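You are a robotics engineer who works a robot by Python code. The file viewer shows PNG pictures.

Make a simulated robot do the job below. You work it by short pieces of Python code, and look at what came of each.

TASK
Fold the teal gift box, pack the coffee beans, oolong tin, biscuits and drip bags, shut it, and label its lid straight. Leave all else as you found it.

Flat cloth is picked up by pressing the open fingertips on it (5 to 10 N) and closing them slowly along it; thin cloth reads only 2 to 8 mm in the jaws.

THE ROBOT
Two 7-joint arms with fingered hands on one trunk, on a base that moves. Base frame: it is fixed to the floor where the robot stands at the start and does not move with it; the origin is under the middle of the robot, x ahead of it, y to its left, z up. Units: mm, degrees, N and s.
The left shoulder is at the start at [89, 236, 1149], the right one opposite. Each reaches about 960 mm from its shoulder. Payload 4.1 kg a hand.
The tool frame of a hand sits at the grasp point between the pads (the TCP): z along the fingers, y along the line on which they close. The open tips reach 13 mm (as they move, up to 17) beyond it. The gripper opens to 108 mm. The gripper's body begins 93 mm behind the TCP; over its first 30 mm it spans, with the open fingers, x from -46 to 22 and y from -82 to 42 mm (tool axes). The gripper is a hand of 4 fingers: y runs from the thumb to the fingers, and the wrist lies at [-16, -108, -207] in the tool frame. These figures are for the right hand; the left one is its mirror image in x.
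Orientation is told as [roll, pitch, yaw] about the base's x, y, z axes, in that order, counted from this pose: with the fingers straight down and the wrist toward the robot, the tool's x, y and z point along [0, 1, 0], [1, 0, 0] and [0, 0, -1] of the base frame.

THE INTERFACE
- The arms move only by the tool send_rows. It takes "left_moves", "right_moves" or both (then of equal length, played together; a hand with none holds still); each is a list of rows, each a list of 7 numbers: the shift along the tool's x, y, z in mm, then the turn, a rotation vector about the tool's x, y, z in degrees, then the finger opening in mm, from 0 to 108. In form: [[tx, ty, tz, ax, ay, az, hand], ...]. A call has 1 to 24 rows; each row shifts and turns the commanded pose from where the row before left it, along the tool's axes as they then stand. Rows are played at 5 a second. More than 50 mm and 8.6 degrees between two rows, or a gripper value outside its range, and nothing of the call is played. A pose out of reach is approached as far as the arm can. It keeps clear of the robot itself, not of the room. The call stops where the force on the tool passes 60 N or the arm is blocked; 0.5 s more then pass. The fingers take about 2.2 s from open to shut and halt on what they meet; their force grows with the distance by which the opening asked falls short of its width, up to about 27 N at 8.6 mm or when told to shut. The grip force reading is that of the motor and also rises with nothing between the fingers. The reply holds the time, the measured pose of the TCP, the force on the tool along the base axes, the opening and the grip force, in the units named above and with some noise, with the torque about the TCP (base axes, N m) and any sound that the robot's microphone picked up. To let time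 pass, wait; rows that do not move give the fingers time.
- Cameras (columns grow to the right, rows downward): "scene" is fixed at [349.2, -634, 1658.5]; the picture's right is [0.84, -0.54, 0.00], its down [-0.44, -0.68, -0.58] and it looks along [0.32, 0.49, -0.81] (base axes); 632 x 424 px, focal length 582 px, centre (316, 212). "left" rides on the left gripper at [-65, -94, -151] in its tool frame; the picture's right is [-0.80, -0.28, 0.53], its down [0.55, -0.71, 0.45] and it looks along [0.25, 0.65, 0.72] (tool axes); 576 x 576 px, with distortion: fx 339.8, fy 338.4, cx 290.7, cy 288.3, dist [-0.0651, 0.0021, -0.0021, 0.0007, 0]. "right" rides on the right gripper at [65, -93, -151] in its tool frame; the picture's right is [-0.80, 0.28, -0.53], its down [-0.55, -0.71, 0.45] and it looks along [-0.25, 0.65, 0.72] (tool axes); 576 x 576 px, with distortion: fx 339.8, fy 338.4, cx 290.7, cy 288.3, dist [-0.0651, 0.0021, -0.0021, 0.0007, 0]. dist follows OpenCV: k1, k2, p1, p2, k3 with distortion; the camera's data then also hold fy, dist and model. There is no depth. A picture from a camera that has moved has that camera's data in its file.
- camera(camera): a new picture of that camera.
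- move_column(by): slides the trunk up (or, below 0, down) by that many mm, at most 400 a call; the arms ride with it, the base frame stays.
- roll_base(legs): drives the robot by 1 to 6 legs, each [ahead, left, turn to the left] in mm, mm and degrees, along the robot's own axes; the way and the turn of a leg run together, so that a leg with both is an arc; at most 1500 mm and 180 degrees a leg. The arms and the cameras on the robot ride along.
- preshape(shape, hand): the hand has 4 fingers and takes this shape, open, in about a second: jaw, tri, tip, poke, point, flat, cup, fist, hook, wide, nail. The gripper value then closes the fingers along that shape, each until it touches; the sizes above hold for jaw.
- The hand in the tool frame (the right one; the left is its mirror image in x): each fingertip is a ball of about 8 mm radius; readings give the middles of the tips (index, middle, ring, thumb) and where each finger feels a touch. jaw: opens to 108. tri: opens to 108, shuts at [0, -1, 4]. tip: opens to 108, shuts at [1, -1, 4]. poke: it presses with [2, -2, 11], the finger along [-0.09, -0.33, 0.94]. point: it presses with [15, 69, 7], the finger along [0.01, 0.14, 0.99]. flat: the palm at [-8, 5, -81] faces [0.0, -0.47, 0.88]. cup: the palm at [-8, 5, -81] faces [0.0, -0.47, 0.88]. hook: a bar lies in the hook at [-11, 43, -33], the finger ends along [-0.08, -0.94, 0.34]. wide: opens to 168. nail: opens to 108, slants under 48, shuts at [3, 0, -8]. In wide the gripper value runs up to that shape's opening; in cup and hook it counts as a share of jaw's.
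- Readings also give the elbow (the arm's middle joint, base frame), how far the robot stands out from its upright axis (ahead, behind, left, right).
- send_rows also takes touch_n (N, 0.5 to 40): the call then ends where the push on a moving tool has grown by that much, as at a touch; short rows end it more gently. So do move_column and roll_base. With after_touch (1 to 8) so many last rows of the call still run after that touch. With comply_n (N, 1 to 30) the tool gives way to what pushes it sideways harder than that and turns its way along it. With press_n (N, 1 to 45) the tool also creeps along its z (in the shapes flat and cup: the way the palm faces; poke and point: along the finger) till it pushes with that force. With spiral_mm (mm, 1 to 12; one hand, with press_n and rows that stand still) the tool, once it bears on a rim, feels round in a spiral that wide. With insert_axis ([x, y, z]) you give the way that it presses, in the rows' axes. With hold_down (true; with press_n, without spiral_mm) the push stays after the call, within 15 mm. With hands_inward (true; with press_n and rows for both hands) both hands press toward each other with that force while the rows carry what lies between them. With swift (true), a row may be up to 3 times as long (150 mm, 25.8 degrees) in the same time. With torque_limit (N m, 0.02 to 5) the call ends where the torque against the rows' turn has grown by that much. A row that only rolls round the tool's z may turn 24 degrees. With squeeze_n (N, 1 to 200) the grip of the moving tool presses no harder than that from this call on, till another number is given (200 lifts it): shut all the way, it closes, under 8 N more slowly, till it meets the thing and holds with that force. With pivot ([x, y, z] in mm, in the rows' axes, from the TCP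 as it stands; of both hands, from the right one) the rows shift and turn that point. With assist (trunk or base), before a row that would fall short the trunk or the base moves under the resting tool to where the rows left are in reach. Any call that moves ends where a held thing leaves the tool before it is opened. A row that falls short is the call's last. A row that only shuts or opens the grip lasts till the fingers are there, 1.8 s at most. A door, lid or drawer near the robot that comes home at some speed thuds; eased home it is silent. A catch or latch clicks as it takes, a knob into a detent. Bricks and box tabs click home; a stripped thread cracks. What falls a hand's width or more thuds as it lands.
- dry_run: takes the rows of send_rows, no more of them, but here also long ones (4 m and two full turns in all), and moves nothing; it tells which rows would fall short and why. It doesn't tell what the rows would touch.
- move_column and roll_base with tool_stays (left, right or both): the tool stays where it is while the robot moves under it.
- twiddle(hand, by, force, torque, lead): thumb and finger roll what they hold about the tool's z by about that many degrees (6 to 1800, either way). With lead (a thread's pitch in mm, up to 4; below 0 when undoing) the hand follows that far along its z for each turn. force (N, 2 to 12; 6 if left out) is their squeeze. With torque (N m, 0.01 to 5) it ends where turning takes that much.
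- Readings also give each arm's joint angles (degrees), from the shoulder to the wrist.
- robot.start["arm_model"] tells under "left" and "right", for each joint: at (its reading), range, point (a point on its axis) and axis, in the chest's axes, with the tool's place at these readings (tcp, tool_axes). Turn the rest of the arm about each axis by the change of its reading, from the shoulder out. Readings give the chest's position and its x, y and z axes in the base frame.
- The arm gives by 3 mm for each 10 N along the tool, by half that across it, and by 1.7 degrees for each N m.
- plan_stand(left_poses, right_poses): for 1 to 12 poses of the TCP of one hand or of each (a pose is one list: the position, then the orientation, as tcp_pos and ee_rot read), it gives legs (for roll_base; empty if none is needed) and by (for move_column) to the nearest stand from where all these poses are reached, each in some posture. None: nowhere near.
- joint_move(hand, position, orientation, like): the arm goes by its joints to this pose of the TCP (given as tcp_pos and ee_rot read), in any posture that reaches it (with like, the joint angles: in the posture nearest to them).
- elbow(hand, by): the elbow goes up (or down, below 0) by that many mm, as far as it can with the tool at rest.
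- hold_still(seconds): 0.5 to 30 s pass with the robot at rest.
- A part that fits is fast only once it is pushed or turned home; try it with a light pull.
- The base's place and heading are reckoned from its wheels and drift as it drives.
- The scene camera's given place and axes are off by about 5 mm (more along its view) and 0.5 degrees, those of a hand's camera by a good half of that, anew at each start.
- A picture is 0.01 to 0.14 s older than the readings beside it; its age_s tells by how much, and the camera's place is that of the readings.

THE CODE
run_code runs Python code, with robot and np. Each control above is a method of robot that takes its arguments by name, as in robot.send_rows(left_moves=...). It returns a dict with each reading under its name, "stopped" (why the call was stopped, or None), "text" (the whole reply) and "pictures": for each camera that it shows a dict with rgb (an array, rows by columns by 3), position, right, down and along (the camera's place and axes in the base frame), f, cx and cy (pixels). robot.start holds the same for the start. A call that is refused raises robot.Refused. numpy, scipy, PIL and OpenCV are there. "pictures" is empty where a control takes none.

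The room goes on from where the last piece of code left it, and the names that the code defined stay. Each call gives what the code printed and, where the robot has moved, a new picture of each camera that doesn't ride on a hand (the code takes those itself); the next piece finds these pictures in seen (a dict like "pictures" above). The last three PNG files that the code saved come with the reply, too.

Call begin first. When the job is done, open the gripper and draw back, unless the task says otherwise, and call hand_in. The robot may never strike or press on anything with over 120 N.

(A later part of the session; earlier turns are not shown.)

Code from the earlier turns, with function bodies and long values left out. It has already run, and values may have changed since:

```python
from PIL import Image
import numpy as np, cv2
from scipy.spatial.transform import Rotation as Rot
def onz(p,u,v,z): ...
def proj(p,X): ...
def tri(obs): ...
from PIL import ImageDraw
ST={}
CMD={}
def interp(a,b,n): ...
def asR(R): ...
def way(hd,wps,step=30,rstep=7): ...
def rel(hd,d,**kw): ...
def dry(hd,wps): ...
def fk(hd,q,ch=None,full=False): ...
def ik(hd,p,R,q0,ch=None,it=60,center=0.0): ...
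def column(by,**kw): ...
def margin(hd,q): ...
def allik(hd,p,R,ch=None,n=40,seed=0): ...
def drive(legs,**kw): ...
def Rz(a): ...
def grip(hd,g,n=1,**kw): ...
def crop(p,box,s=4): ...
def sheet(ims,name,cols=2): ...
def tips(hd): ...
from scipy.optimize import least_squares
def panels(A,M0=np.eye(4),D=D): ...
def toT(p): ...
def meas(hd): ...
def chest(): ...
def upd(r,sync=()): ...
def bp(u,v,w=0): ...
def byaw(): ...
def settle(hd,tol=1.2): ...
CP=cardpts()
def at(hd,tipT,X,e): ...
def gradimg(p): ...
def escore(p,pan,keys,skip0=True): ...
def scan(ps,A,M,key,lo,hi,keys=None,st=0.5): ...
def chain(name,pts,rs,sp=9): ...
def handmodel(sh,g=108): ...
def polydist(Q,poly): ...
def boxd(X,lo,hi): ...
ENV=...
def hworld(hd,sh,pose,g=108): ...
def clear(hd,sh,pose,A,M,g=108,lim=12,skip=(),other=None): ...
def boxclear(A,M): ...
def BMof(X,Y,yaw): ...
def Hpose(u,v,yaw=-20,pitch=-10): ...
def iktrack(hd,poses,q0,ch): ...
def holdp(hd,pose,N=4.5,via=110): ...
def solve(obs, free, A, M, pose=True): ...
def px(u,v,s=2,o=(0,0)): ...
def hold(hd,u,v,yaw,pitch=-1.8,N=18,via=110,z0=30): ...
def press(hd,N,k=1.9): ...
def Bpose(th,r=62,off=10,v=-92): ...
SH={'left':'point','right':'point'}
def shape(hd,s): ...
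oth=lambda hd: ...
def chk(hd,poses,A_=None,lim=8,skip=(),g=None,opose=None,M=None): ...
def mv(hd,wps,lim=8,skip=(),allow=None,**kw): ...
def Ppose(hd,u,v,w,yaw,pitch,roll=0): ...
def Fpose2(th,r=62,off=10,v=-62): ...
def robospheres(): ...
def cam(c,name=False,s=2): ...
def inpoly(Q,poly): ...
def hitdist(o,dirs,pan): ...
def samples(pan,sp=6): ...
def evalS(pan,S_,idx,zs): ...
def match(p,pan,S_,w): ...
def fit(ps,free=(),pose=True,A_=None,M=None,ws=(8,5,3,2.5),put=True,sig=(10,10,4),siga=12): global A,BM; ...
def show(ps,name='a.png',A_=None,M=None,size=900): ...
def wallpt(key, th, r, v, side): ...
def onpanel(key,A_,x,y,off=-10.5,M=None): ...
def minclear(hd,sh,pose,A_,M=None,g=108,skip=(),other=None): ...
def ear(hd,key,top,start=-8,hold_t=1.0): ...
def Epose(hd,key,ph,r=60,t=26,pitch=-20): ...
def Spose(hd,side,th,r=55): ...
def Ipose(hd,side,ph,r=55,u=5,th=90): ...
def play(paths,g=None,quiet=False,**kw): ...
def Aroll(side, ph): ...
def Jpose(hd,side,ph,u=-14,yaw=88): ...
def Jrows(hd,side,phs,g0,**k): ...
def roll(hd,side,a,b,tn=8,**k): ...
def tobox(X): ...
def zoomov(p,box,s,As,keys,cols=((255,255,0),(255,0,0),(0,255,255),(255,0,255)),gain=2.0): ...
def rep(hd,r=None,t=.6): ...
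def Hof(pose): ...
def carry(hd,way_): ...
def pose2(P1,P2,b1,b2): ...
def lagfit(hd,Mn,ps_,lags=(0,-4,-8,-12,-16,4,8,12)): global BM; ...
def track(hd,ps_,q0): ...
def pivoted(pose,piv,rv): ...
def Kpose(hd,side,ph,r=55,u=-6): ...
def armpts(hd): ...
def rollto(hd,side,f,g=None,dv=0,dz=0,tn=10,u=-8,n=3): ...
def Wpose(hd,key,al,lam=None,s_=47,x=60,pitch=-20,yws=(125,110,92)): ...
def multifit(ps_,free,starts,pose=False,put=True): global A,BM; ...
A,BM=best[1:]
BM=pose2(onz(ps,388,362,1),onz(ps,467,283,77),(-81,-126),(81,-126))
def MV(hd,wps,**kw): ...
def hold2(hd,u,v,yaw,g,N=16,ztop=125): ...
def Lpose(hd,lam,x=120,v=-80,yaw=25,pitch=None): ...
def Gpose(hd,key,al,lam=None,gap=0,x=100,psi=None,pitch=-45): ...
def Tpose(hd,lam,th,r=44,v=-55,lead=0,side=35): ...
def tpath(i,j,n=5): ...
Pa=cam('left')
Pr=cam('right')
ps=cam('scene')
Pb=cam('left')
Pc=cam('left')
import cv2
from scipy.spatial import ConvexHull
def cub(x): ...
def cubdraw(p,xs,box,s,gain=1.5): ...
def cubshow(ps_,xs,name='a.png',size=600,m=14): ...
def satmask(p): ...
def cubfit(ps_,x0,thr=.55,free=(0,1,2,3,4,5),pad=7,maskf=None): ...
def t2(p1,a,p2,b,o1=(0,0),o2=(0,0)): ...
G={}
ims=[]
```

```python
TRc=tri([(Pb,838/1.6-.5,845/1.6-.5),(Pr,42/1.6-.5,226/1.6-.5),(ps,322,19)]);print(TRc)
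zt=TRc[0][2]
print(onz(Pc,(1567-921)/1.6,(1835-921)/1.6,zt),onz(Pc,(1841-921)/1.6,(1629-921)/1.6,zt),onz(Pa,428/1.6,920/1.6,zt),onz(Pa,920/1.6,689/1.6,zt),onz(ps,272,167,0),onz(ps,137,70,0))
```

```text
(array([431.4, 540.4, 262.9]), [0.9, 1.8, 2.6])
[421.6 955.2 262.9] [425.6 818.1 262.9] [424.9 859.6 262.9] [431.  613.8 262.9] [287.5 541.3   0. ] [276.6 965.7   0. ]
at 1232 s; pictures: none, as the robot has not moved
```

```python
def quad(a,b,c,d,n,m): return np.array([(1-t)*((1-s)*np.array(a)+s*np.array(b))+t*((1-s)*np.array(d)+s*np.array(c)) for s in np.linspace(0,1,n) for t in np.linspace(0,1,m)])
CP=np.vstack([quad((287,539,0),(276,963,0),(424,959,265),(434,539,265),36,26)]+[np.linspace((x,y,0),(x-26,y,262),22) for x,y in((459,623),(452,873))])
ENV['cfoot']=([278,538,0],[472,962,5]);ENV['wall']=([668,-2000,-800],[900,2000,2000])
def cubd(X,x):
    Y=(X-[x[0],x[1],0])@Rz(x[2]);z0=x[6] if len(x)>6 else 0;return boxd(Y,[-x[3]/2,-x[4]/2,z0],[x[3]/2,x[4]/2,z0+x[5]])
def gclear(hd,poses,g,sh=None,lim=10,skipg=()):
    out={}
    for i,ps_ in enumerate(poses):
        n,X,rr=hworld(hd,sh or SH[hd],ps_,g)
        for k,x in G.items():
            if k in skipg: continue
            d=cubd(X,x)-rr;j=d.argmin()
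            if d[j]<lim and(k not in out or d[j]<out[k][0]): out[k]=(round(d[j]),n[j],i)
    return out
def ori(yaw,pitch,roll): return asR([0,pitch,yaw])@Rot.from_rotvec([0,np.radians(roll),0]).as_matrix()
def graspp(x,yaw,pitch,roll,z,along=0,xoff=4):
    R=ori(yaw,pitch,roll);c=np.array([x[0],x[1],z])+along*Rz(x[2])[:,0];return (c-R@[xoff,0,3],R)
def envc(hd,poses,g):
    return {k:v[:2] for k,v in chk(hd,poses,g=g,lim=70).items() if k in('card','wall','table')}
for k,yaw,g,opts in(('beans',-33.7,80,[(8,0),(8,-10),(12,-8),(12,0),(5,-15)]),('bisc',-78.6,75,[(0,0),(0,-6),(0,6)]),('drip',-86,98,[(0,0),(0,-8),(0,-14)])):
    for pt,ro in opts:
        p,R=graspp(G[k],yaw,pt,ro,19);ps_=[(p+[0,0,z],R) for z in range(0,300,20)]
        print(k,pt,ro,(p+R@[16,-141,-250]).round(),envc('left',ps_,g),gclear('left',ps_[:1],g))
```

```text
beans 8 0 [480. 627. 289.] {'table': (3.0, 'mtip'), 'wall': (36.0, 'r1'), 'card': (-4.0, 'wrist')} {'beans': (9, 't2', 0)}
beans 8 -10 [503. 664. 283.] {'table': (2.0, 'mtip'), 'wall': (33.0, 'r1'), 'card': (17.0, 'wrist')} {'beans': (9, 't2', 0)}
beans 12 -8 [514. 646. 292.] {'table': (-1.0, 'mtip'), 'wall': (32.0, 'r1'), 'card': (24.0, 'cam')} {'beans': (9, 't2', 0)}
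beans 12 0 [496. 617. 296.] {'table': (0.0, 'mtip'), 'wall': (34.0, 'r1'), 'card': (11.0, 'cam')} {'beans': (9, 't2', 0)}
beans 5 -15 [503. 690. 272.] {'table': (4.0, 'rtip'), 'wall': (33.0, 'r1'), 'card': (15.0, 'wrist')} {'beans': (9, 't2', 0)}
bisc 0 0 [559. 961. 272.] {'table': (10.0, 'mtip'), 'wall': (39.0, 'wrist'), 'card': (34.0, 'cam')} {}
bisc 0 -6 [585. 967. 269.] {'table': (9.0, 'mtip'), 'wall': (17.0, 'wrist'), 'card': (51.0, 'cam')} {}
bisc 0 6 [533. 956. 272.] {'table': (9.0, 'itip'), 'wall': (53.0, 'palm0'), 'card': (19.0, 'cam')} {}
drip 0 0 [535. 847. 272.] {'table': (10.0, 'mtip'), 'wall': (67.0, 'wrist'), 'card': (3.0, 'cam')} {'drip': (4, 'i1', 0)}
drip 0 -8 [570. 850. 268.] {'table': (9.0, 'mtip'), 'wall': (38.0, 'wrist'), 'card': (25.0, 'cam')} {'drip': (5, 'i1', 0)}
drip 0 -14 [595. 852. 262.] {'table': (8.0, 'rtip'), 'wall': (15.0, 'wrist'), 'card': (43.0, 'cam')} {'drip': (5, 'i1', 0)}
at 1232 s; pictures: none, as the robot has not moved
```

```python
def armsph(hd,q=None,ch=None):
    pos,Q,pts,ax=fk(hd,ST[hd+'_joint angles'] if q is None else q,ch,True)
    E5=pts[4]+ax[4]*((pts[5]-pts[4])@ax[4]);o=(E5-pts[5])/np.linalg.norm(E5-pts[5]);bk=(pts[5]-pts[6])/np.linalg.norm(pts[5]-pts[6])
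    segs=[(pts[1],pts[3],60),(pts[3],pts[3],78),(pts[3],pts[4],55),(pts[4],E5,46),(E5,E5+o*10,50),(pts[6],pts[5]+bk*25,50)]
    X=np.vstack([np.linspace(a,b,10) for a,b,r in segs]);return X,np.repeat([r for a,b,r in segs],10)
def armenv(hd,q=None,ch=None):
    X,rr=armsph(hd,q,ch);pan=panels(A,BM)
    box=min((polydist((X-Mk[:3,3])@Mk[:3,:3],poly)-rr).min() for Mk,poly in pan.values())
    return dict(card=round((np.linalg.norm(X[:,None]-CP,axis=2).min(1)-rr).min()),wall=round((668-X[:,0]-rr).min()),box=round(box),cam=round((np.linalg.norm(X-[-185,-32,878],axis=1)-rr).min()),disp=round((boxd(X,*ENV['disp'])-rr).min()))
ps=cam('scene');I=crop(ps,(0,0,632,424),2);d=ImageDraw.Draw(I)
for hd in('left','right'):
    X,rr=armsph(hd);dep=(X-ps['position'])@ps['along']
    for (u,v),r_,z in zip(proj(ps,X)*2,rr,dep):
        if z>100: k=2*582*r_/z;d.ellipse([u-k,v-k,u+k,v+k],outline=(255,255,0))
I.save('a.png');print(armenv('left'),armenv('right'),ST['trunk travel left (down, up)'])
PK={'beans':graspp(G['beans'],-38,10,-9,21),'bisc':graspp(G['bisc'],-78.6,0,0,16),'drip':graspp(G['drip'],-86,0,-9,20)}
cp0,cR0=chest()
for k,cx,cy in(('beans',-130,530),('beans',-130,400),('bisc',-130,530),('bisc',-130,700),('bisc',-110,800),('drip',-130,530),('drip',-130,650)):
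    ch=(np.array([cx,cy,645.]),cR0);sol=allik('left',*PK[k],ch=ch,n=24)
    print(k,cx,cy,[(round(m),int(e[2]),armenv('left',q,ch)['card'],armenv('left',q,ch)['wall'],int(q[5])) for m,q,e in sol[:7]])
```

```text
{'card': 242, 'wall': 112, 'box': 571, 'cam': 795, 'disp': 469} {'card': 324, 'wall': 256, 'box': 97, 'cam': 399, 'disp': 496} [-839.0, 101.0]
beans -130 530 [(35, 445, -14, 71, -26), (31, 405, -24, 71, -39), (21, 392, -22, 71, -47), (19, 396, -19, 71, -48), (16, 405, -14, 71, -48), (15, 411, -11, 71, -47), (14, 415, -9, 71, -47)]
beans -130 400 [(47, 448, -7, 71, -29), (47, 425, -14, 71, -35), (32, 367, -23, 71, -55), (27, 368, -22, 71, -58), (25, 371, -21, 71, -59), (20, 383, -14, 71, -59), (19, 388, -12, 71, -59)]
bisc -130 530 []
bisc -130 700 []
bisc -110 800 []
drip -130 530 []
drip -130 650 []
at 1232 s; pictures: a.png
```

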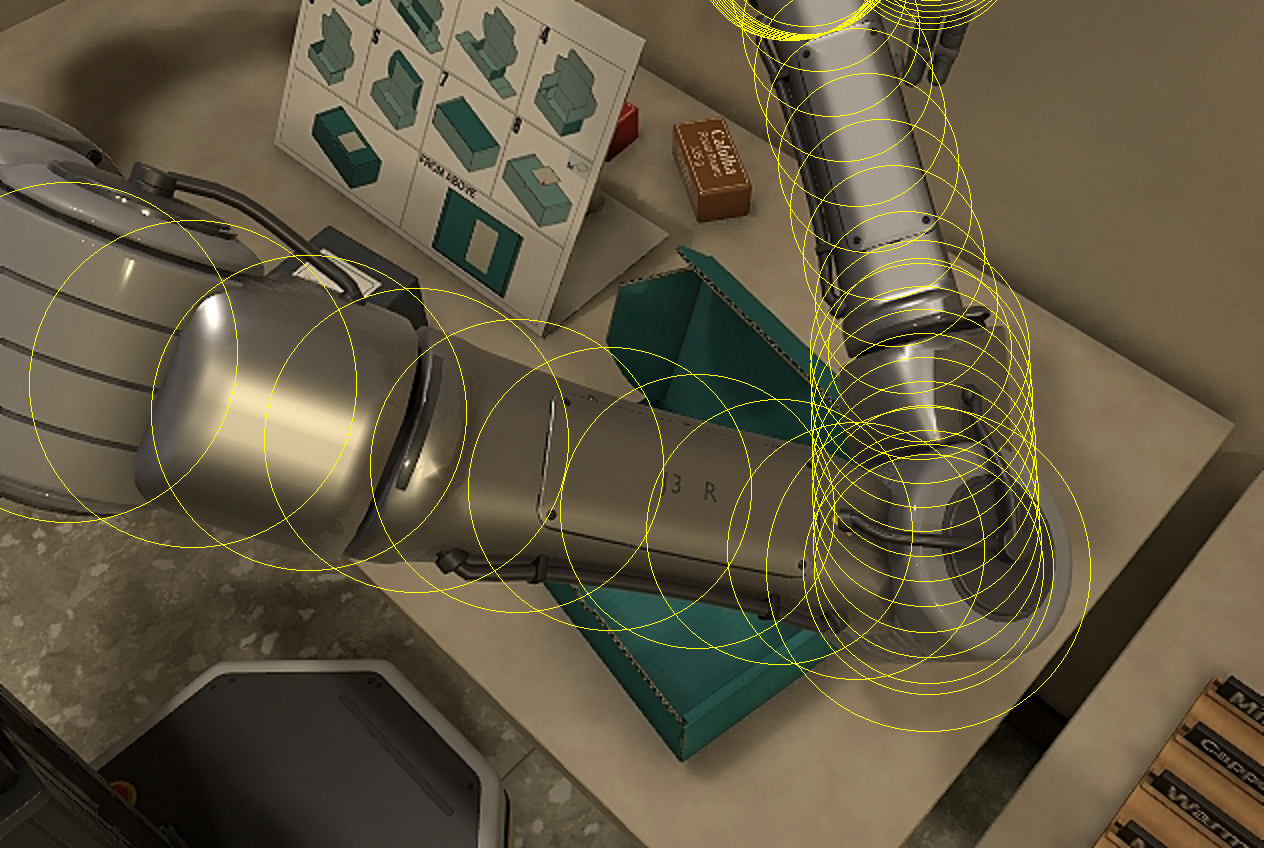

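```python
print(toT(ST['chest position']))
for z in(-600,-550,-500): print(z,onz(ps,85/2,770/2,z).round(),onz(ps,385/2,660/2,z).round(),onz(ps,500/2,790/2,z).round(),onz(ps,215/2,672/2,z).round())
for k,cx,cy in(('beans',-50,530),('beans',-50,400),('beans',-50,280),('bisc',-50,530),('bisc',-50,700),('bisc',-50,850),('drip',-50,400),('drip',-50,550),('drip',-50,700)):
    ch=(np.array([cx,cy,645.]),cR0);sol=[s for s in allik('left',*PK[k],ch=ch,n=40) if s[0]>5]
    o=sorted([(armenv('left',q,ch)['card'],round(m),int(e[2]),int(q[5])) for m,q,e in sol]);print(k,cx,cy,o[::-1][::max(1,len(o)//7)])
```

```text
[-211.3  531.4  553.4]
-600 [-303.  836. -600.] [  60.  673. -600.] [  46.  429. -600.] [-110.  827. -600.]
-550 [-299.  807. -550.] [  51.  650. -550.] [  38.  413. -550.] [-112.  798. -550.]
-500 [-295.  778. -500.] [  43.  626. -500.] [  31.  398. -500.] [-115.  769. -500.]
beans -50 530 [(22, 16, 497, 2), (-29, 47, 427, -29), (-34, 8, 324, -64), (-35, 46, 400, -35), (-35, 12, 316, -63), (-39, 29, 317, -56), (-40, 42, 361, -44)]
beans -50 400 [(43, 8, 551, -9), (7, 27, 492, 7), (-15, 24, 504, -1), (-26, 60, 432, -29), (-28, 6, 475, 57), (-30, 59, 414, -33), (-35, 13, 316, -72), (-36, 32, 303, -65), (-37, 14, 314, -72), (-39, 21, 302, -70)]
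beans -50 280 [(43, 12, 540, -9), (-4, 50, 492, -16), (-15, 49, 463, 23), (-19, 11, 543, 9), (-24, 17, 336, -77), (-27, 11, 454, 65), (-34, 27, 310, -75), (-36, 13, 416, 70), (-38, 41, 341, 58), (-39, 32, 308, -72)]
bisc -50 530 [(89, 6, 491, -49), (59, 20, 477, -41), (5, 6, 490, 41), (-4, 27, 370, -85), (-10, 34, 446, 44), (-17, 43, 355, -71), (-22, 34, 346, -81)]
bisc -50 700 [(75, 7, 500, -23), (55, 33, 480, -24), (26, 39, 425, 34), (21, 35, 399, 41), (15, 53, 420, -36), (3, 33, 363, 54), (-8, 9, 448, 69), (-23, 13, 345, -79), (-29, 24, 324, -74)]
bisc -50 850 [(64, 11, 487, -19), (51, 31, 476, -19), (44, 33, 430, 26), (26, 38, 440, -25), (-11, 32, 371, -44), (-19, 9, 357, -64), (-25, 17, 346, -60)]
drip -50 400 [(61, 16, 476, -55), (13, 23, 397, -91), (-2, 25, 453, 57), (-8, 27, 441, 59), (-13, 31, 364, -83), (-18, 22, 423, 63), (-23, 24, 398, 91)]
drip -50 550 [(70, 14, 492, -39), (44, 42, 457, -43), (42, 44, 453, -44), (12, 28, 464, 41), (-4, 13, 446, 79), (-21, 16, 348, -91), (-23, 18, 343, -91), (-28, 30, 328, -84)]
drip -50 700 [(65, 17, 482, -33), (42, 42, 449, -37), (23, 15, 466, 34), (6, 32, 422, 42), (-19, 11, 353, -80), (-23, 26, 387, 53), (-24, 23, 339, -73), (-28, 26, 382, 55)]
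at 1232 s; pictures: none, as the robot has not moved
```

```python
def sweep(hd,pose,ch,q0):
    # walk along the null space from q0, both ways
    q,e=ik(hd,*pose,q0,ch);out=[]
    if e>3e-3: return out
    for sg in(1,-1):
        qq=q.copy();prev=None
        for i in range(45):
            pos,Q,pts,axs=fk(hd,qq,ch,True);J=np.vstack([np.cross(axs,pos-pts).T/300,axs.T]);nv=np.linalg.svd(J)[2][-1]
            nv=nv*(sg if prev is None else np.sign(nv@prev));prev=nv
            out.append((pts[3][2],qq.copy()));qq,e=ik(hd,*pose,qq+nv*6,ch)
            if e>3e-3 or margin(hd,qq).min()<2: break
    return sorted(out,key=lambda x:x[0])
for cx,cy in((-40,430),):
  ch=(np.array([cx,cy,645.]),cR0)
  for yaw,pt,ro in((-38,10,-9),(-46,10,-10),(-50,8,-12),(-46,12,-14),(-55,5,-10)):
    pose=graspp(G['beans'],yaw,pt,ro,21,along=6);sw=sweep('left',pose,ch,[55,20,-110,60,-20,-25,90])
    print(yaw,pt,ro,envc('left',[(pose[0]+[0,0,z],pose[1]) for z in range(0,300,20)],84),[(int(z),armenv('left',q,ch)['card'],int(q[5])) for z,q in sw[::-1][:24:3]])
for cx,cy in((-40,560),(-40,700)):
  ch=(np.array([cx,cy,645.]),cR0)
  for k in('bisc','drip'):
    sw=sweep('left',PK[k],ch,[55,20,-110,60,-20,-35,90]);print(k,cx,cy,[(int(z),armenv('left',q,ch)['card'],armenv('left',q,ch)['wall'],int(q[5])) for z,q in sw[::-1][:24:3]])
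```

```text
-38 10 -9 {'table': (2.0, 'mtip'), 'wall': (29.0, 'r1'), 'card': (25.0, 'cam')} [(502, -3, -1), (502, 0, 0), (501, -9, -4), (500, 8, 2), (497, 14, 4), (495, -15, -8), (492, -16, -10), (487, 23, 9)]
-46 10 -10 {'table': (2.0, 'mtip'), 'wall': (29.0, 'palm0'), 'card': (29.0, 'cam')} [(514, -1, 0), (514, -6, -2), (512, 1, 2), (510, 3, 3), (507, 6, 5), (503, 9, 6), (499, 13, 8), (495, 17, 9)]
-50 8 -12 {'table': (4.0, 'mtip'), 'wall': (29.0, 'palm0'), 'card': (31.0, 'cam')} [(542, 1, 14), (531, 4, 9), (522, 5, 8), (514, 5, 8), (506, 6, 10), (498, 10, 11), (492, 11, 12), (482, 13, 15)]
-46 12 -14 {'table': (-0.0, 'rtip'), 'wall': (24.0, 'palm0'), 'card': (43.0, 'cam')} [(538, 14, 12), (529, 15, 11), (521, 17, 11), (512, 19, 12), (507, 22, 13), (497, 25, 15), (487, 27, 17), (475, 28, 20)]
-55 5 -10 {'table': (7.0, 'mtip'), 'wall': (33.0, 'palm0'), 'card': (20.0, 'cam')} [(542, -1, 17), (530, 2, 11), (519, 1, 9), (510, 0, 9), (502, 0, 10), (493, 3, 11), (484, 4, 13), (477, 5, 15)]
bisc -40 560 [(510, 13, 46, 36), (499, 10, 46, 34), (486, 6, 46, 34), (472, 3, 46, 35), (457, 1, 46, 37), (443, -3, 46, 40), (429, -7, 46, 43), (420, -10, 46, 45)]
drip -40 560 [(508, 25, 46, 36), (494, 22, 46, 36), (480, 20, 46, 37), (465, 15, 46, 39), (449, 10, 46, 41), (439, 5, 46, 44), (424, -5, 46, 47), (409, -15, 46, 51)]
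bisc -40 700 [(519, 19, 46, 24), (508, 18, 46, 21), (495, 20, 46, 21), (483, 23, 46, 21), (470, 26, 46, 23), (457, 30, 46, 25), (443, 32, 46, 28), (434, 32, 46, 30)]
drip -40 700 [(496, 28, 46, 30), (483, 29, 46, 30), (469, 28, 46, 31), (454, 24, 46, 33), (445, 22, 46, 35), (430, 14, 46, 38), (417, 7, 46, 41), (404, -3, 46, 45)]
at 1232 s; pictures: none, as the robot has not moved
```

```python
_hm=handmodel
def handmodel(sh,g=108):
    if sh!='wide': return _hm(sh,g)
    n,X,r_=_hm('jaw',min(g,108));X=X.copy()
    if g>108:
        for i,k in enumerate(n):
            if k[0] in'imrt' and k[:4] not in('palm',):
                f=np.clip((X[i,2]+90)/94,0,1);X[i,1]+=(-1 if k[0]=='t' else 1)*f*(g-108)*.56;X[i,2]-=f*(g-108)*.3
    return n,X,r_
MV('left',[((330,930,400),[0,5,-30])],step=30)
_SH=dict(SH);SH['right']='wide'
ch=(np.array([-135,531,553.]),cR0)
for ro in(0,6,10):
    pose=graspp(G['beans'],56.3,0,ro,18,xoff=-6);print(ro,envc('right',[(pose[0]+[0,0,z],pose[1]) for z in range(0,300,20)],140),gclear('right',[pose],140))
    print([(round(m),int(e[2]),armenv('right',q,ch),int(q[5])) for m,q,e in allik('right',*pose,ch=ch,n=12)[:3]])
    Rp=ori(byaw()+90,0,ro);pp_=(bp(42,-46,21)-Rp@[-6,0,3],Rp)
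    print(chk('right',[(pp_[0]+[0,0,z],Rp) for z in range(0,200,10)],g=126,lim=15))
    print([(round(m),int(e[2]),q.round().astype(int).tolist()) for m,q,e in allik('right',*pp_,ch=ch,n=12)[:3]])
SH.update(_SH)
```

```text
0 {'table': (19.0, 'mtip'), 'wall': (38.0, 'rtip'), 'card': (-1.0, 'cam')} {'beans': (5, 'i1', 0)}
[(37, 320, {'card': -9, 'wall': 91, 'box': -39, 'cam': 413, 'disp': 236}, -41), (35, 325, {'card': 61, 'wall': 86, 'box': -33, 'cam': 413, 'disp': 286}, 40), (14, 270, {'card': -4, 'wall': 91, 'box': -14, 'cam': 414, 'disp': 196}, -61)]
{'B': (7.0, 'r0', 0), 'BR': (-1.0, 'ttip', 0), 'R': (1.0, 'ttip', 0), 'Rs': (-6.0, 'ttip', 5), 'Ri': (-8.0, 'ttip', 0), 'lid': (3.0, 'palm0', 0), 'WR': (-45.0, 'wrist', 0), 'tuck': (-15.0, 'palm1', 14)}
[(40, 471, [29, 78, -90, 104, -45, 16, 76]), (32, 496, [41, 78, -110, 112, -7, 6, 40]), (6, 176, [-11, 7, 15, 121, 50, -109, -78])]
6 {'table': (18.0, 'mtip'), 'wall': (36.0, 'r2'), 'card': (14.0, 'cam')} {'beans': (6, 'i2', 0)}
[(36, 329, {'card': 8, 'wall': 77, 'box': -29, 'cam': 413, 'disp': 263}, -42), (28, 330, {'card': 83, 'wall': 77, 'box': -28, 'cam': 413, 'disp': 302}, 44), (14, 286, {'card': 12, 'wall': 77, 'box': -6, 'cam': 414, 'disp': 209}, -63)]
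{'B': (1.0, 'r0', 0), 'BR': (-1.0, 'ttip', 0), 'R': (1.0, 'ttip', 0), 'Rs': (-6.0, 'ttip', 5), 'Ri': (-8.0, 'ttip', 0), 'lid': (-7.0, 'palm0', 0), 'WR': (-45.0, 'wrist', 0), 'tuck': (-26.0, 'flange', 10)}
[(41, 482, [38, 77, -100, 103, -35, 19, 72]), (23, 515, [54, 76, -124, 112, 12, 8, 29]), (5, 180, [-10, 12, 12, 118, 55, -110, -72])]
10 {'table': (18.0, 'mtip'), 'wall': (35.0, 'r2'), 'card': (26.0, 'cam')} {'beans': (5, 't2', 0)}
[(35, 335, {'card': 24, 'wall': 67, 'box': -22, 'cam': 413, 'disp': 283}, -44), (22, 337, {'card': 97, 'wall': 68, 'box': -22, 'cam': 413, 'disp': 312}, 46), (14, 300, {'card': 23, 'wall': 67, 'box': -13, 'cam': 413, 'disp': 220}, -64)]
{'base': (15.0, 'mtip', 0), 'B': (-3.0, 'r0', 0), 'BR': (-1.0, 'ttip', 0), 'R': (1.0, 'ttip', 0), 'Rs': (-6.0, 'ttip', 5), 'Ri': (-8.0, 'ttip', 0), 'lid': (-16.0, 'wrist', 0), 'WR': (-42.0, 'wrist', 0), 'tuck': (-34.0, 'flange', 10)}
[(38, 491, [45, 76, -109, 102, -26, 20, 67]), (13, 530, [63, 72, -134, 112, 26, 12, 21]), (7, 554, [76, 61, -139, 102, -157, -20, -140])]
at 1235 s; pictures: scene
```

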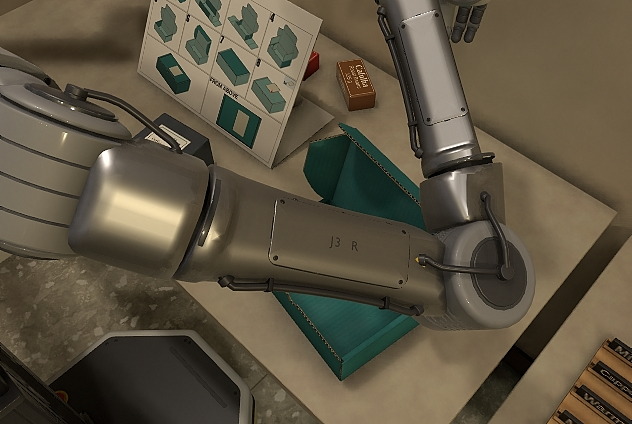

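```python
SH['right']='wide'
for cx,cy,cz in((-60,531,645),(-60,640,645),(-60,430,645),(-40,531,645)):
  ch=(np.array([cx,cy,cz*1.]),cR0)
  for ro in(10,):
    pose=graspp(G['beans'],56.3,0,ro,18,xoff=-6)
    print(cx,cy,sorted([(int(e[2]),round(m),*[armenv('right',q,ch)[k] for k in('card','box')],int(q[5])) for m,q,e in allik('right',*pose,ch=ch,n=30) if m>4])[::-1][::2])
SH['right']='jaw'
print(ST['right_joint angles'],ST['left_joint angles'])
```

```text
-60 531 [(490, 22, 39, 161, -9), (424, 36, 98, 88, 19), (349, 29, 26, -9, -44), (342, 10, 23, 10, -59), (335, 18, 30, -15, -55)]
-60 640 [(487, 20, 74, 114, 12), (429, 43, 98, 85, 22), (368, 36, 98, 11, 41), (338, 38, 33, -17, -51), (330, 13, 3, 63, -70), (319, 27, 23, 0, -62)]
-60 430 [(460, 18, 33, 119, -16), (396, 5, 36, 38, -44), (392, 6, 35, 34, -44), (386, 8, 36, 28, -43), (382, 14, 28, 26, -39)]
-40 531 [(511, 5, 91, 189, -14), (467, 29, 60, 115, 0), (388, 40, 24, 54, -28), (331, 7, 19, 13, -63), (327, 10, 22, 1, -62), (319, 18, 30, -28, -57)]
[41.1, 46.4, -27.2, 118.5, 48.4, -88.3, 33.3] [87.5, 102.0, -91.0, 126.9, 91.7, -44.7, 15.9]
at 1235 s; pictures: none, as the robot has not moved
```

```python
MV('right',[((360,330,340),[0,0,35])],step=25)
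column(88)
r=drive([[155,0,0]],touch_n=10);print(toT(ST['chest position']),armenv('left'),armenv('right'),toT(ST['right_elbow']))
r=shape('right','wide');r=grip('right',142,2)
pose=graspp(G['beans'],56.3,0,10,18,xoff=-6)
wps=[(pose[0]+[0,-30,300],pose[1]),(pose[0]+[0,-10,170],pose[1])]
print(chk('right',way('right',wps,10,4),lim=40));r=dry('right',wps+[pose])
```

```text
t=1238.0 stop=
  left p=[332.2 929.  484.4] r=[  0.2   5.  -29.7] F=[ 0.3 -0.5 -0.8] w=62.5 gf=0.1 q=[ 88 102 -92 127  91 -44  16]
  right p=[359.2 328.8 428.2] r=[-0.2  0.1 34.8] F=[ 0.8  0.4 -0.5] w=41.5 gf=0.1 q=[ 36  49 -25 130  56 -88  27]
t=1241.9 stop=
  left p=[481.8 926.1 484.7] r=[  0.3   5.  -29.7] F=[-0.2 -0.2  0.1] w=62.5 gf=0.0 q=[ 88 102 -92 127  92 -44  16]
  right p=[510.3 325.4 429.1] r=[-0.2  0.3 34.7] F=[-0.7 -0.  -0.6] w=41.5 gf=0.1 q=[ 37  49 -25 130  56 -88  27]
[341.4, -60.6, 11.9] [344.6, -57.0, 1421.2]
[-61.5 531.4 640.7] {'card': 341, 'wall': 184, 'box': 549, 'cam': 793, 'disp': 523} {'card': 375, 'wall': 162, 'box': 143, 'cam': 387, 'disp': 585} [235.2  34.4 460.9]
right wide [[9.2, 90.7, -18.9], [-8.8, 86.8, -14.3], [-28.8, 90.0, -20.4], [-9.9, -88.0, -15.4]] 163.9
right grip 142 -> 141.2 0.0 [[8.7, 76.7, -7.3], [-9.8, 78.2, -7.5], [-27.5, 79.5, -10.2], [-8.5, -78.1, -6.3]]
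{'wall': (34.0, 'r2', 23)}
every row is in reach
right fingertips at the last pose, as now bent (base frame): [[961.0, 187.0, 811.0], [978.0, 182.0, 808.0], [996.0, 176.0, 809.0], [921.0, 37.0, 807.0]]
at 1245 s; pictures: scene
```

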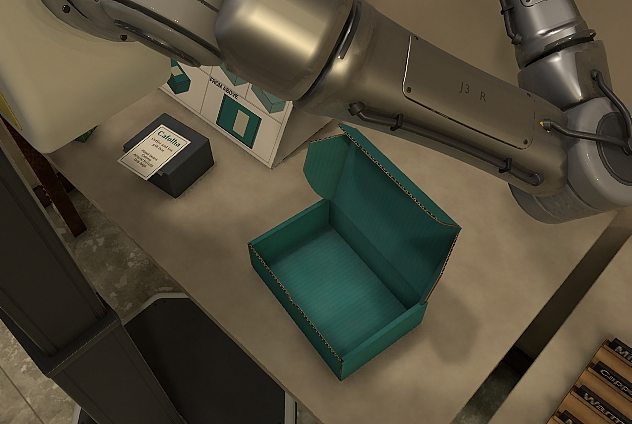

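```python
def stepto(hd,p,R=None,d=40,minc=12,lim=('card','box','wall'),**kw):
    cur=CMD[hd];tg=(np.array(p,float),cur[1] if R is None else asR(R));n=max(1,int(np.ceil(max(np.linalg.norm(tg[0]-cur[0])/d,np.degrees(Rot.from_matrix(cur[1].T@tg[1]).magnitude())/12))))
    for w in interp(cur,tg,n):
        q,e=ik(hd,*w,ST[hd+'_joint angles']);c=armenv(hd,q)
        if min(c[k] for k in lim)<minc: print('arm would be close',c,q.round());raise RuntimeError('close')
        r=MV(hd,[w],**{'step':15,'rstep':4,**kw})
    print(meas(hd)[0].round(),armenv(hd),'elbow',toT(ST[hd+'_elbow']).round(),np.round(ST[hd+'_joint angles']));return r
stepto('right',*wps[0]);stepto('right',*wps[1]);settle('right')
pr=cam('right');pl=cam('left')
x=cubfit([pr],G['beans'],thr=.5,free=(0,1,2));x2=cubfit([pl],G['bisc'],thr=.62,free=(0,1,2))
sheet([crop(pr,(0,0,576,576),1.3),cubshow([pr],[x],None,749)[0],crop(pl,(0,0,576,576),1.3),cubshow([pl],[G['bisc'],G['drip'],G['beans']],None,749)[0]],'a.png',2)
```

```text
[556. 535. 321.] {'card': 211, 'wall': 68, 'box': 85, 'cam': 389, 'disp': 471} elbow [307. 177. 421.] [ 46.  26. -42. 102.  59. -74.   9.]
[557. 555. 193.] {'card': 110, 'wall': 69, 'box': 29, 'cam': 389, 'disp': 380} elbow [279. 209. 377.] [ 40.  20. -48.  89.  53. -62.   1.]
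[558.6 560.6  56.8 116.   56.   36. ] med 0.9
[575.5 819.1  11.8 110.   50.   29.5] med 0.25
at 1257 s; pictures: scene, a.png
```

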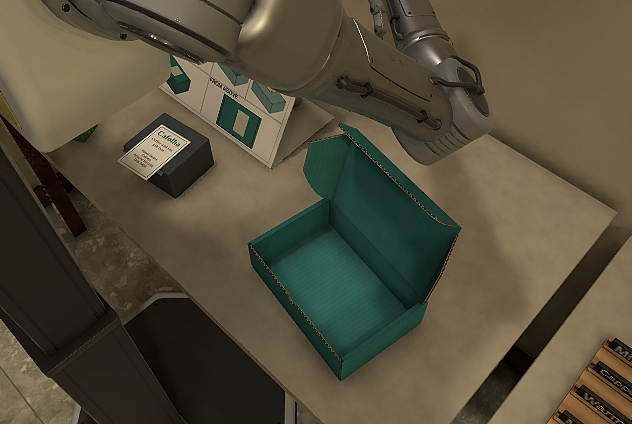

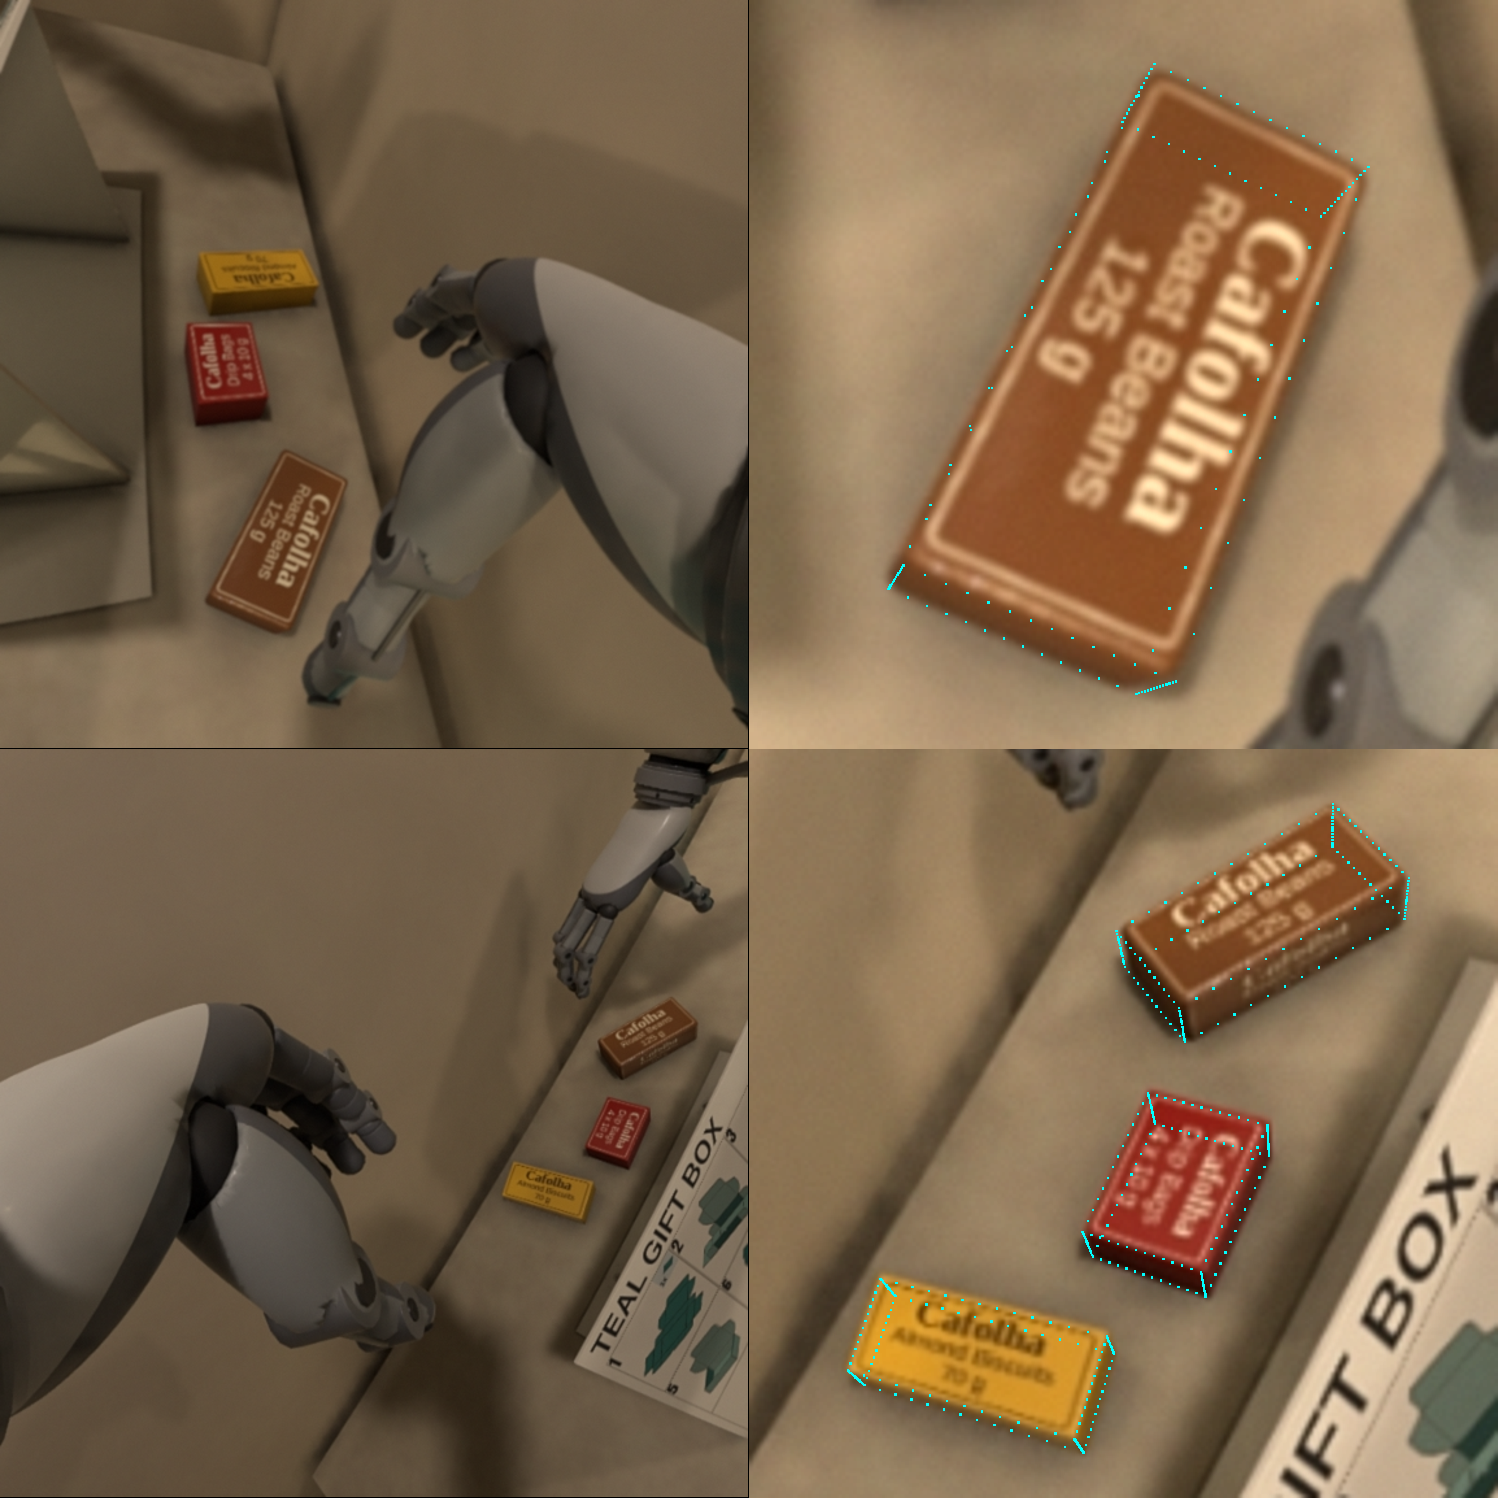

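```python
G['beans'][:3]=[559.3,560,56.5]
r=upd(robot.elbow(hand='right',by=110),('right',));print(toT(ST['right_elbow']),armenv('right'),np.round(ST['right_joint angles']))
pose=graspp(G['beans'],56.5,0,10,20,xoff=-8)
stepto('right',pose[0]+[0,0,110],pose[1],d=30);stepto('right',pose[0]+[0,0,55],pose[1],d=28)
```

```text
[343.  163.1 488. ] {'card': 104, 'wall': 69, 'box': 163, 'cam': 389, 'disp': 370} [ 59.  32. -79.  91.  63. -37.  19.]
[553. 565. 135.] {'card': 53, 'wall': 72, 'box': 128, 'cam': 389, 'disp': 325} elbow [334. 188. 456.] [ 55.  27. -81.  83.  62. -34.  16.]
[553. 564.  78.] {'card': 21, 'wall': 73, 'box': 99, 'cam': 389, 'disp': 291} elbow [326. 212. 430.] [ 53.  23. -82.  74.  65. -29.   9.]
at 1261 s; pictures: scene
```

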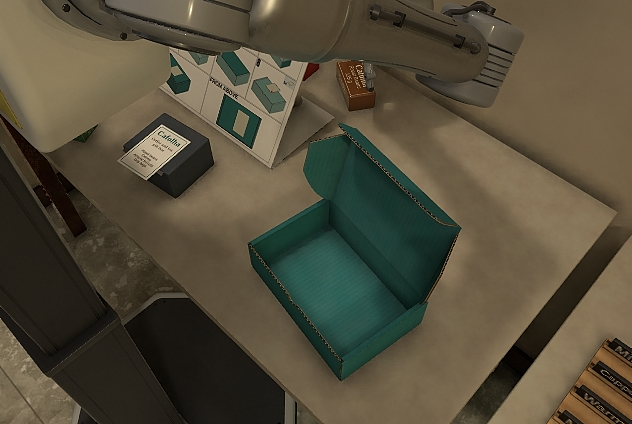

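```python
for ro,yw in((10,56.5),(14,56.5),(14,62),(18,60)):
    ps_=graspp(G['beans'],yw,0,ro,20,xoff=-8);q=ST['right_joint angles'];o=[]
    for z in(55,40,20,0):
        q,e=ik('right',ps_[0]+[0,0,z],ps_[1],q);o.append((armenv('right',q)['card'],armenv('right',q)['box']))
    print(ro,yw,o,envc('right',[ps_],142))
pl=cam('left');I=crop(pl,(300,0,576,300),4);d=ImageDraw.Draw(I);X,rr=armsph('right');dep=(X-pl['position'])@pl['along']
I.save('a.png')
```

```text
10 56.5 [(23, 100), (19, 93), (17, 84), (20, 75)] {'table': (21.0, 'mtip'), 'wall': (37.0, 'r2'), 'card': (49.0, 'cam')}
14 56.5 [(37, 110), (34, 101), (33, 90), (36, 77)] {'table': (20.0, 'rtip'), 'wall': (35.0, 'r1'), 'card': (59.0, 'cam')}
14 62 [(52, 122), (49, 111), (48, 96), (53, 80)] {'table': (20.0, 'rtip'), 'wall': (39.0, 'palm0'), 'card': (67.0, 'cam')}
18 60 [(66, 118), (64, 107), (65, 92), (71, 77)] {'table': (18.0, 'rtip'), 'wall': (34.0, 'palm0')}
at 1261 s; pictures: a.png
```

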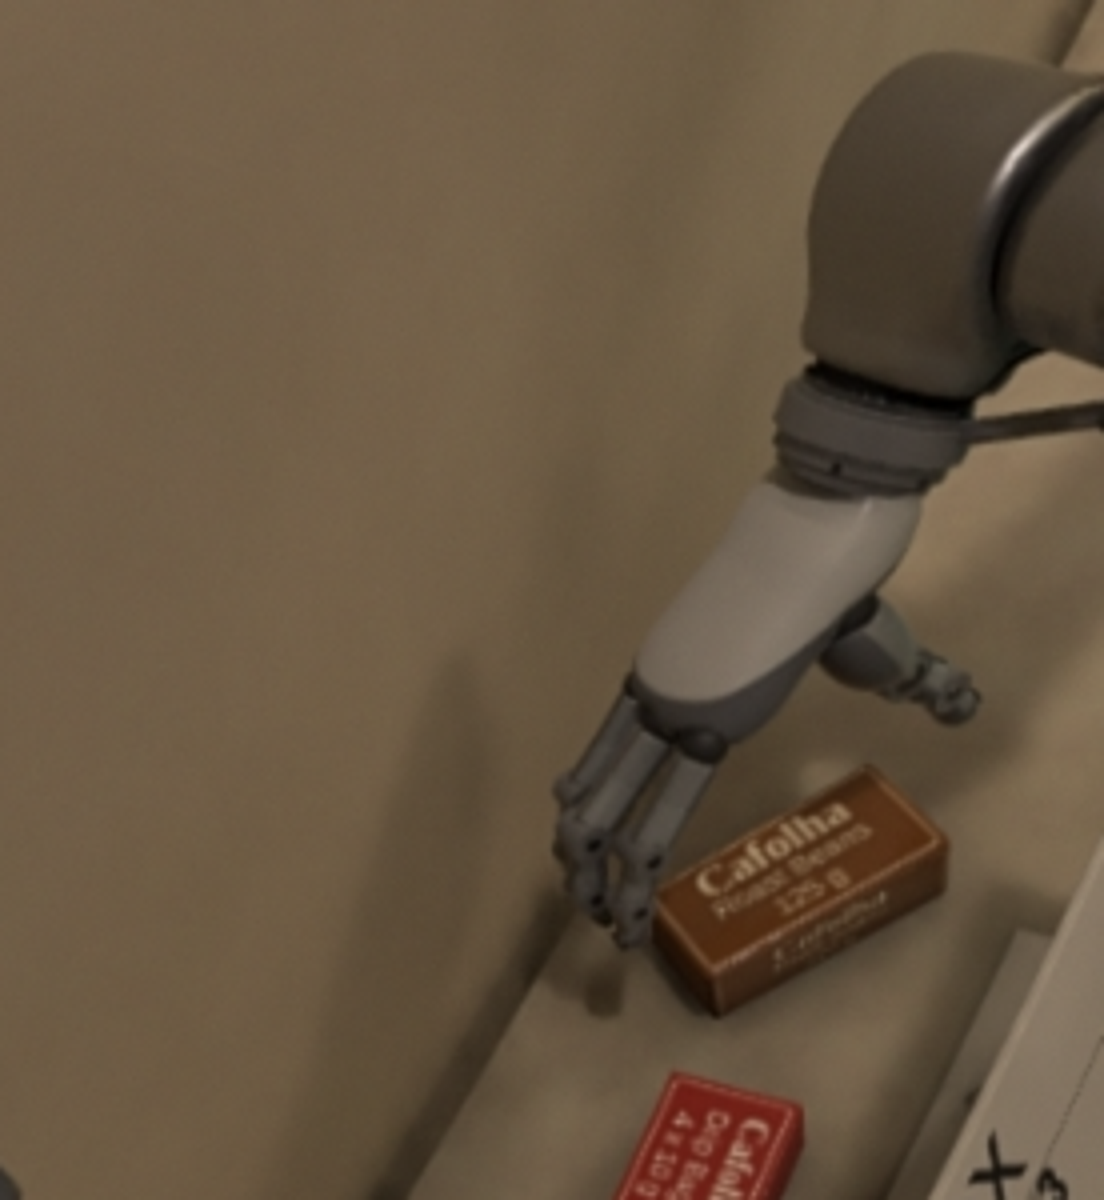

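```python
pose=graspp(G['beans'],58,0,14,18,xoff=-8)
stepto('right',pose[0]+[0,0,45],pose[1],d=28);stepto('right',pose[0],pose[1],d=16,touch_n=4,step=4,allow=5);settle('right')
r=grip('right',124,1);r=grip('right',90,4,squeeze_n=13);rep('right',r);print(tips('right'))
r=rel('right',[0,0,30],step=4,quiet=True);rep('right',r)
pl=cam('left');pr=cam('right');sheet([crop(pr,(0,0,576,576),1.5),crop(pl,(326,50,576,300),864/250)],'a.png',2)
```

```text
[553. 564.  68.] {'card': 36, 'wall': 60, 'box': 108, 'cam': 388, 'disp': 311} elbow [333. 227. 439.] [ 54.  21. -83.  68.  83. -28.  -6.]
[554. 564.  23.] {'card': 39, 'wall': 59, 'box': 75, 'cam': 388, 'disp': 299} elbow [319. 261. 413.] [ 51.  15. -79.  55.  90. -29. -20.]
right grip 124 -> 124.2 0.1 [[7.5, 70.0, -0.9], [-10.1, 68.9, 0.0], [-28.3, 70.7, -3.9], [-8.2, -69.3, -2.9]]
right grip 90 -> 111.1 12.6 [[9.9, 68.0, 1.1], [-10.0, 60.5, 4.1], [-28.1, 60.5, -0.2], [-8.4, -66.5, -0.7]]
F [-1.2 -2.3  9.5] w 110.5 90.0 gf 12.7 [[10.0, 55.4, -15.5], [-9.5, 54.8, 4.0], [-27.5, 53.7, -0.4], [-7.1, -58.5, -19.4]] tcp [322.3 363.4  25.2] []
[[580.7 628.1  27.7]
 [591.3 610.4  18.7]
 [607.  600.4  18.5]
 [523.3 503.1  24. ]]
F [ 0.   0.1 -1.1] w 111.1 90.0 gf 13.6 [[9.7, 54.3, -15.4], [-8.7, 54.8, 3.1], [-26.4, 54.8, -0.2], [-6.5, -58.7, -19.0]] tcp [323.1 362.4  50.9] []
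at 1274 s; pictures: scene, a.png
```

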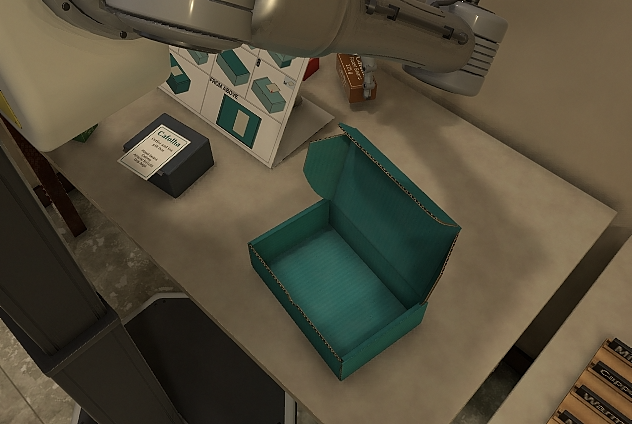

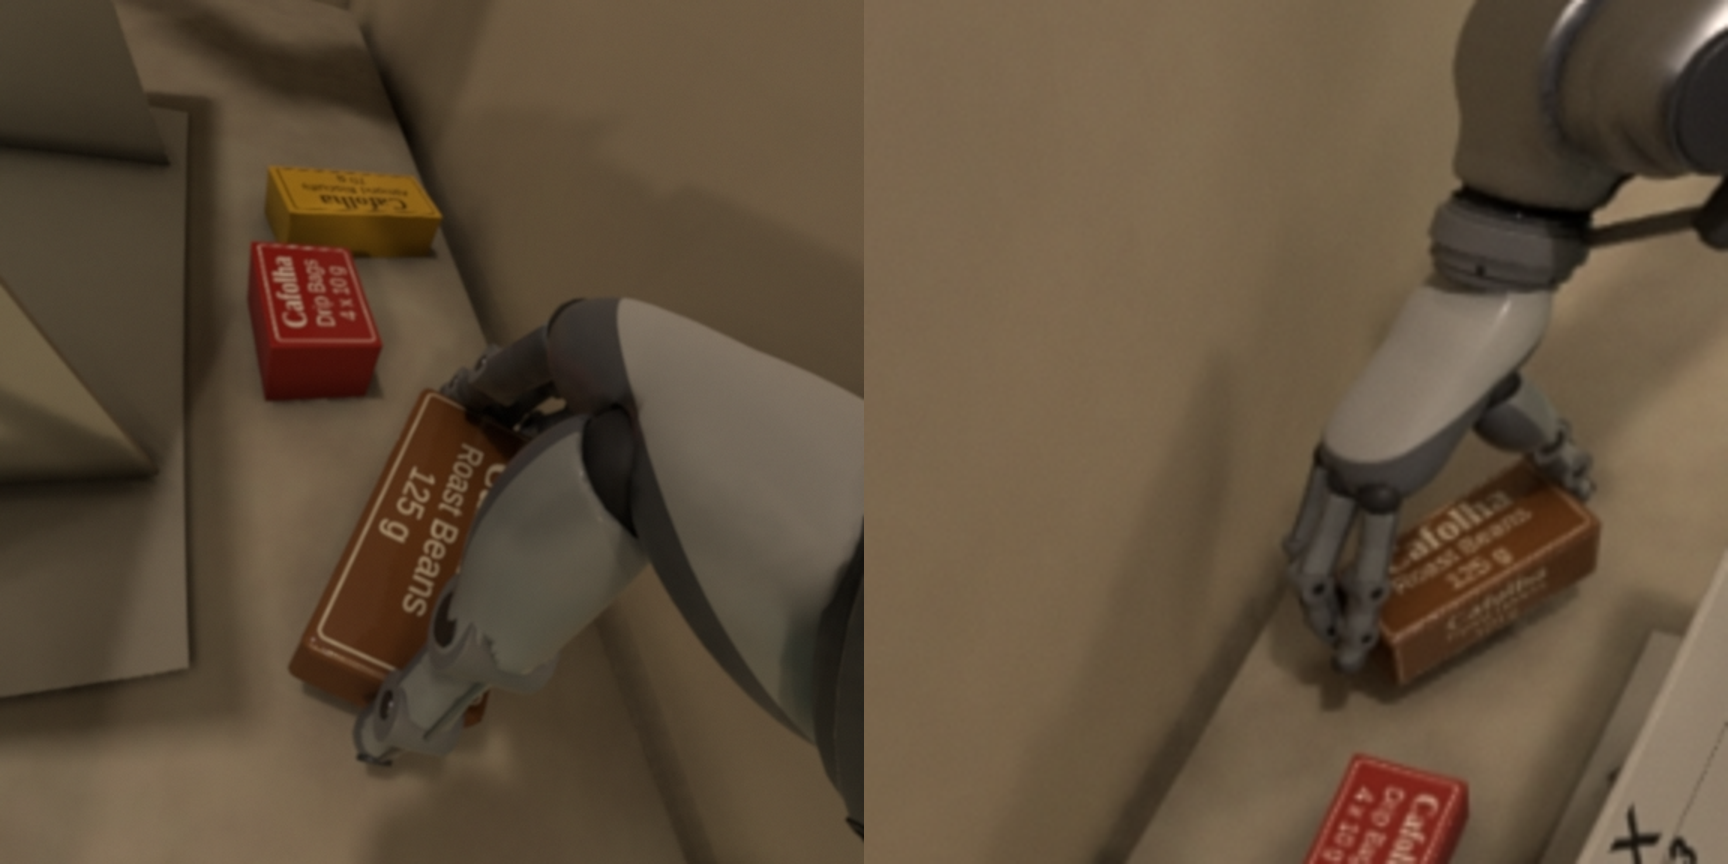

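```python
HG={'beans':(pose, G['beans'].copy())};gb=G.pop('beans')
p,R=CMD['right']
stepto('right',p+[0,-25,40],d=30);stepto('right',p+[-10,-60,150],d=40);rep('right')
stepto('right',[520,470,335],ori(40,0,14),d=50);rep('right')
r=drive([[-245,-60,0]]);print(toT(ST['chest position']),armenv('left'),armenv('right'));rep('right')
pl=cam('left');pr=cam('right');ps=cam('scene');sheet([crop(pr,(0,0,576,576),1.5),crop(pl,(0,0,576,576),1.5)],'a.png',2)
```

```text
[551. 539.  92.] {'card': 60, 'wall': 63, 'box': 122, 'cam': 389, 'disp': 328} elbow [336. 193. 453.] [ 55.  27. -83.  75.  80. -29.  -2.]
[541. 502. 202.] {'card': 144, 'wall': 73, 'box': 190, 'cam': 388, 'disp': 405} elbow [339. 120. 518.] [ 60.  40. -82.  96.  76. -34.  11.]
F [-0.1  0.1 -1.3] w 111.4 90.0 gf 13.0 [[9.1, 55.2, -14.8], [-9.5, 55.1, 3.6], [-27.4, 55.2, 0.9], [-6.0, -58.0, -18.3]] tcp [323.1 300.7 202.1] []
[518. 469. 335.] {'card': 233, 'wall': 126, 'box': 225, 'cam': 387, 'disp': 477} elbow [303.  51. 561.] [ 60.  53. -72. 119.  56. -47.  48.]
F [ 0.2  0.1 -1.5] w 111.3 90.0 gf 13.0 [[8.8, 55.4, -15.6], [-8.6, 55.2, 3.9], [-26.6, 55.9, 1.5], [-6.2, -58.9, -18.2]] tcp [305.  263.5 333.8] []
t=1288.0 stop=
  left p=[244.3 872.9 484.8] r=[  0.3   5.  -29.7] F=[ 0.4 -0.5 -0.4] w=62.5 gf=0.1 q=[ 88 102 -92 127  91 -44  16]
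  right p=[276.2 415.4 334.1] r=[14.1  0.  39.9] F=[-0.5  0.6 -1.4] w=111.3 gf=13.0 q=[ 60  53 -72 119  56 -47  48]
  > right_touch: [[8.6, 55.2, -15.3], [-9.3, 55.1, 4.0], [-27.6, 55.2, 1.2], [-5.9, -59.3, -18.0]]
[117.4, -163.5, 12.1] [123.5, -162.6, 1421.5]
[-300.6  477.7  641. ] {'card': 403, 'wall': 423, 'box': 634, 'cam': 714, 'disp': 550} {'card': 309, 'wall': 366, 'box': 160, 'cam': 266, 'disp': 450}
F [-0.  -0.1 -1.3] w 111.3 90.0 gf 12.7 [[8.7, 55.4, -15.7], [-8.8, 54.9, 3.8], [-26.8, 55.7, 1.0], [-6.6, -58.9, -17.4]] tcp [ 79.  166.8 334.3] []
at 1289 s; pictures: scene, a.png
```

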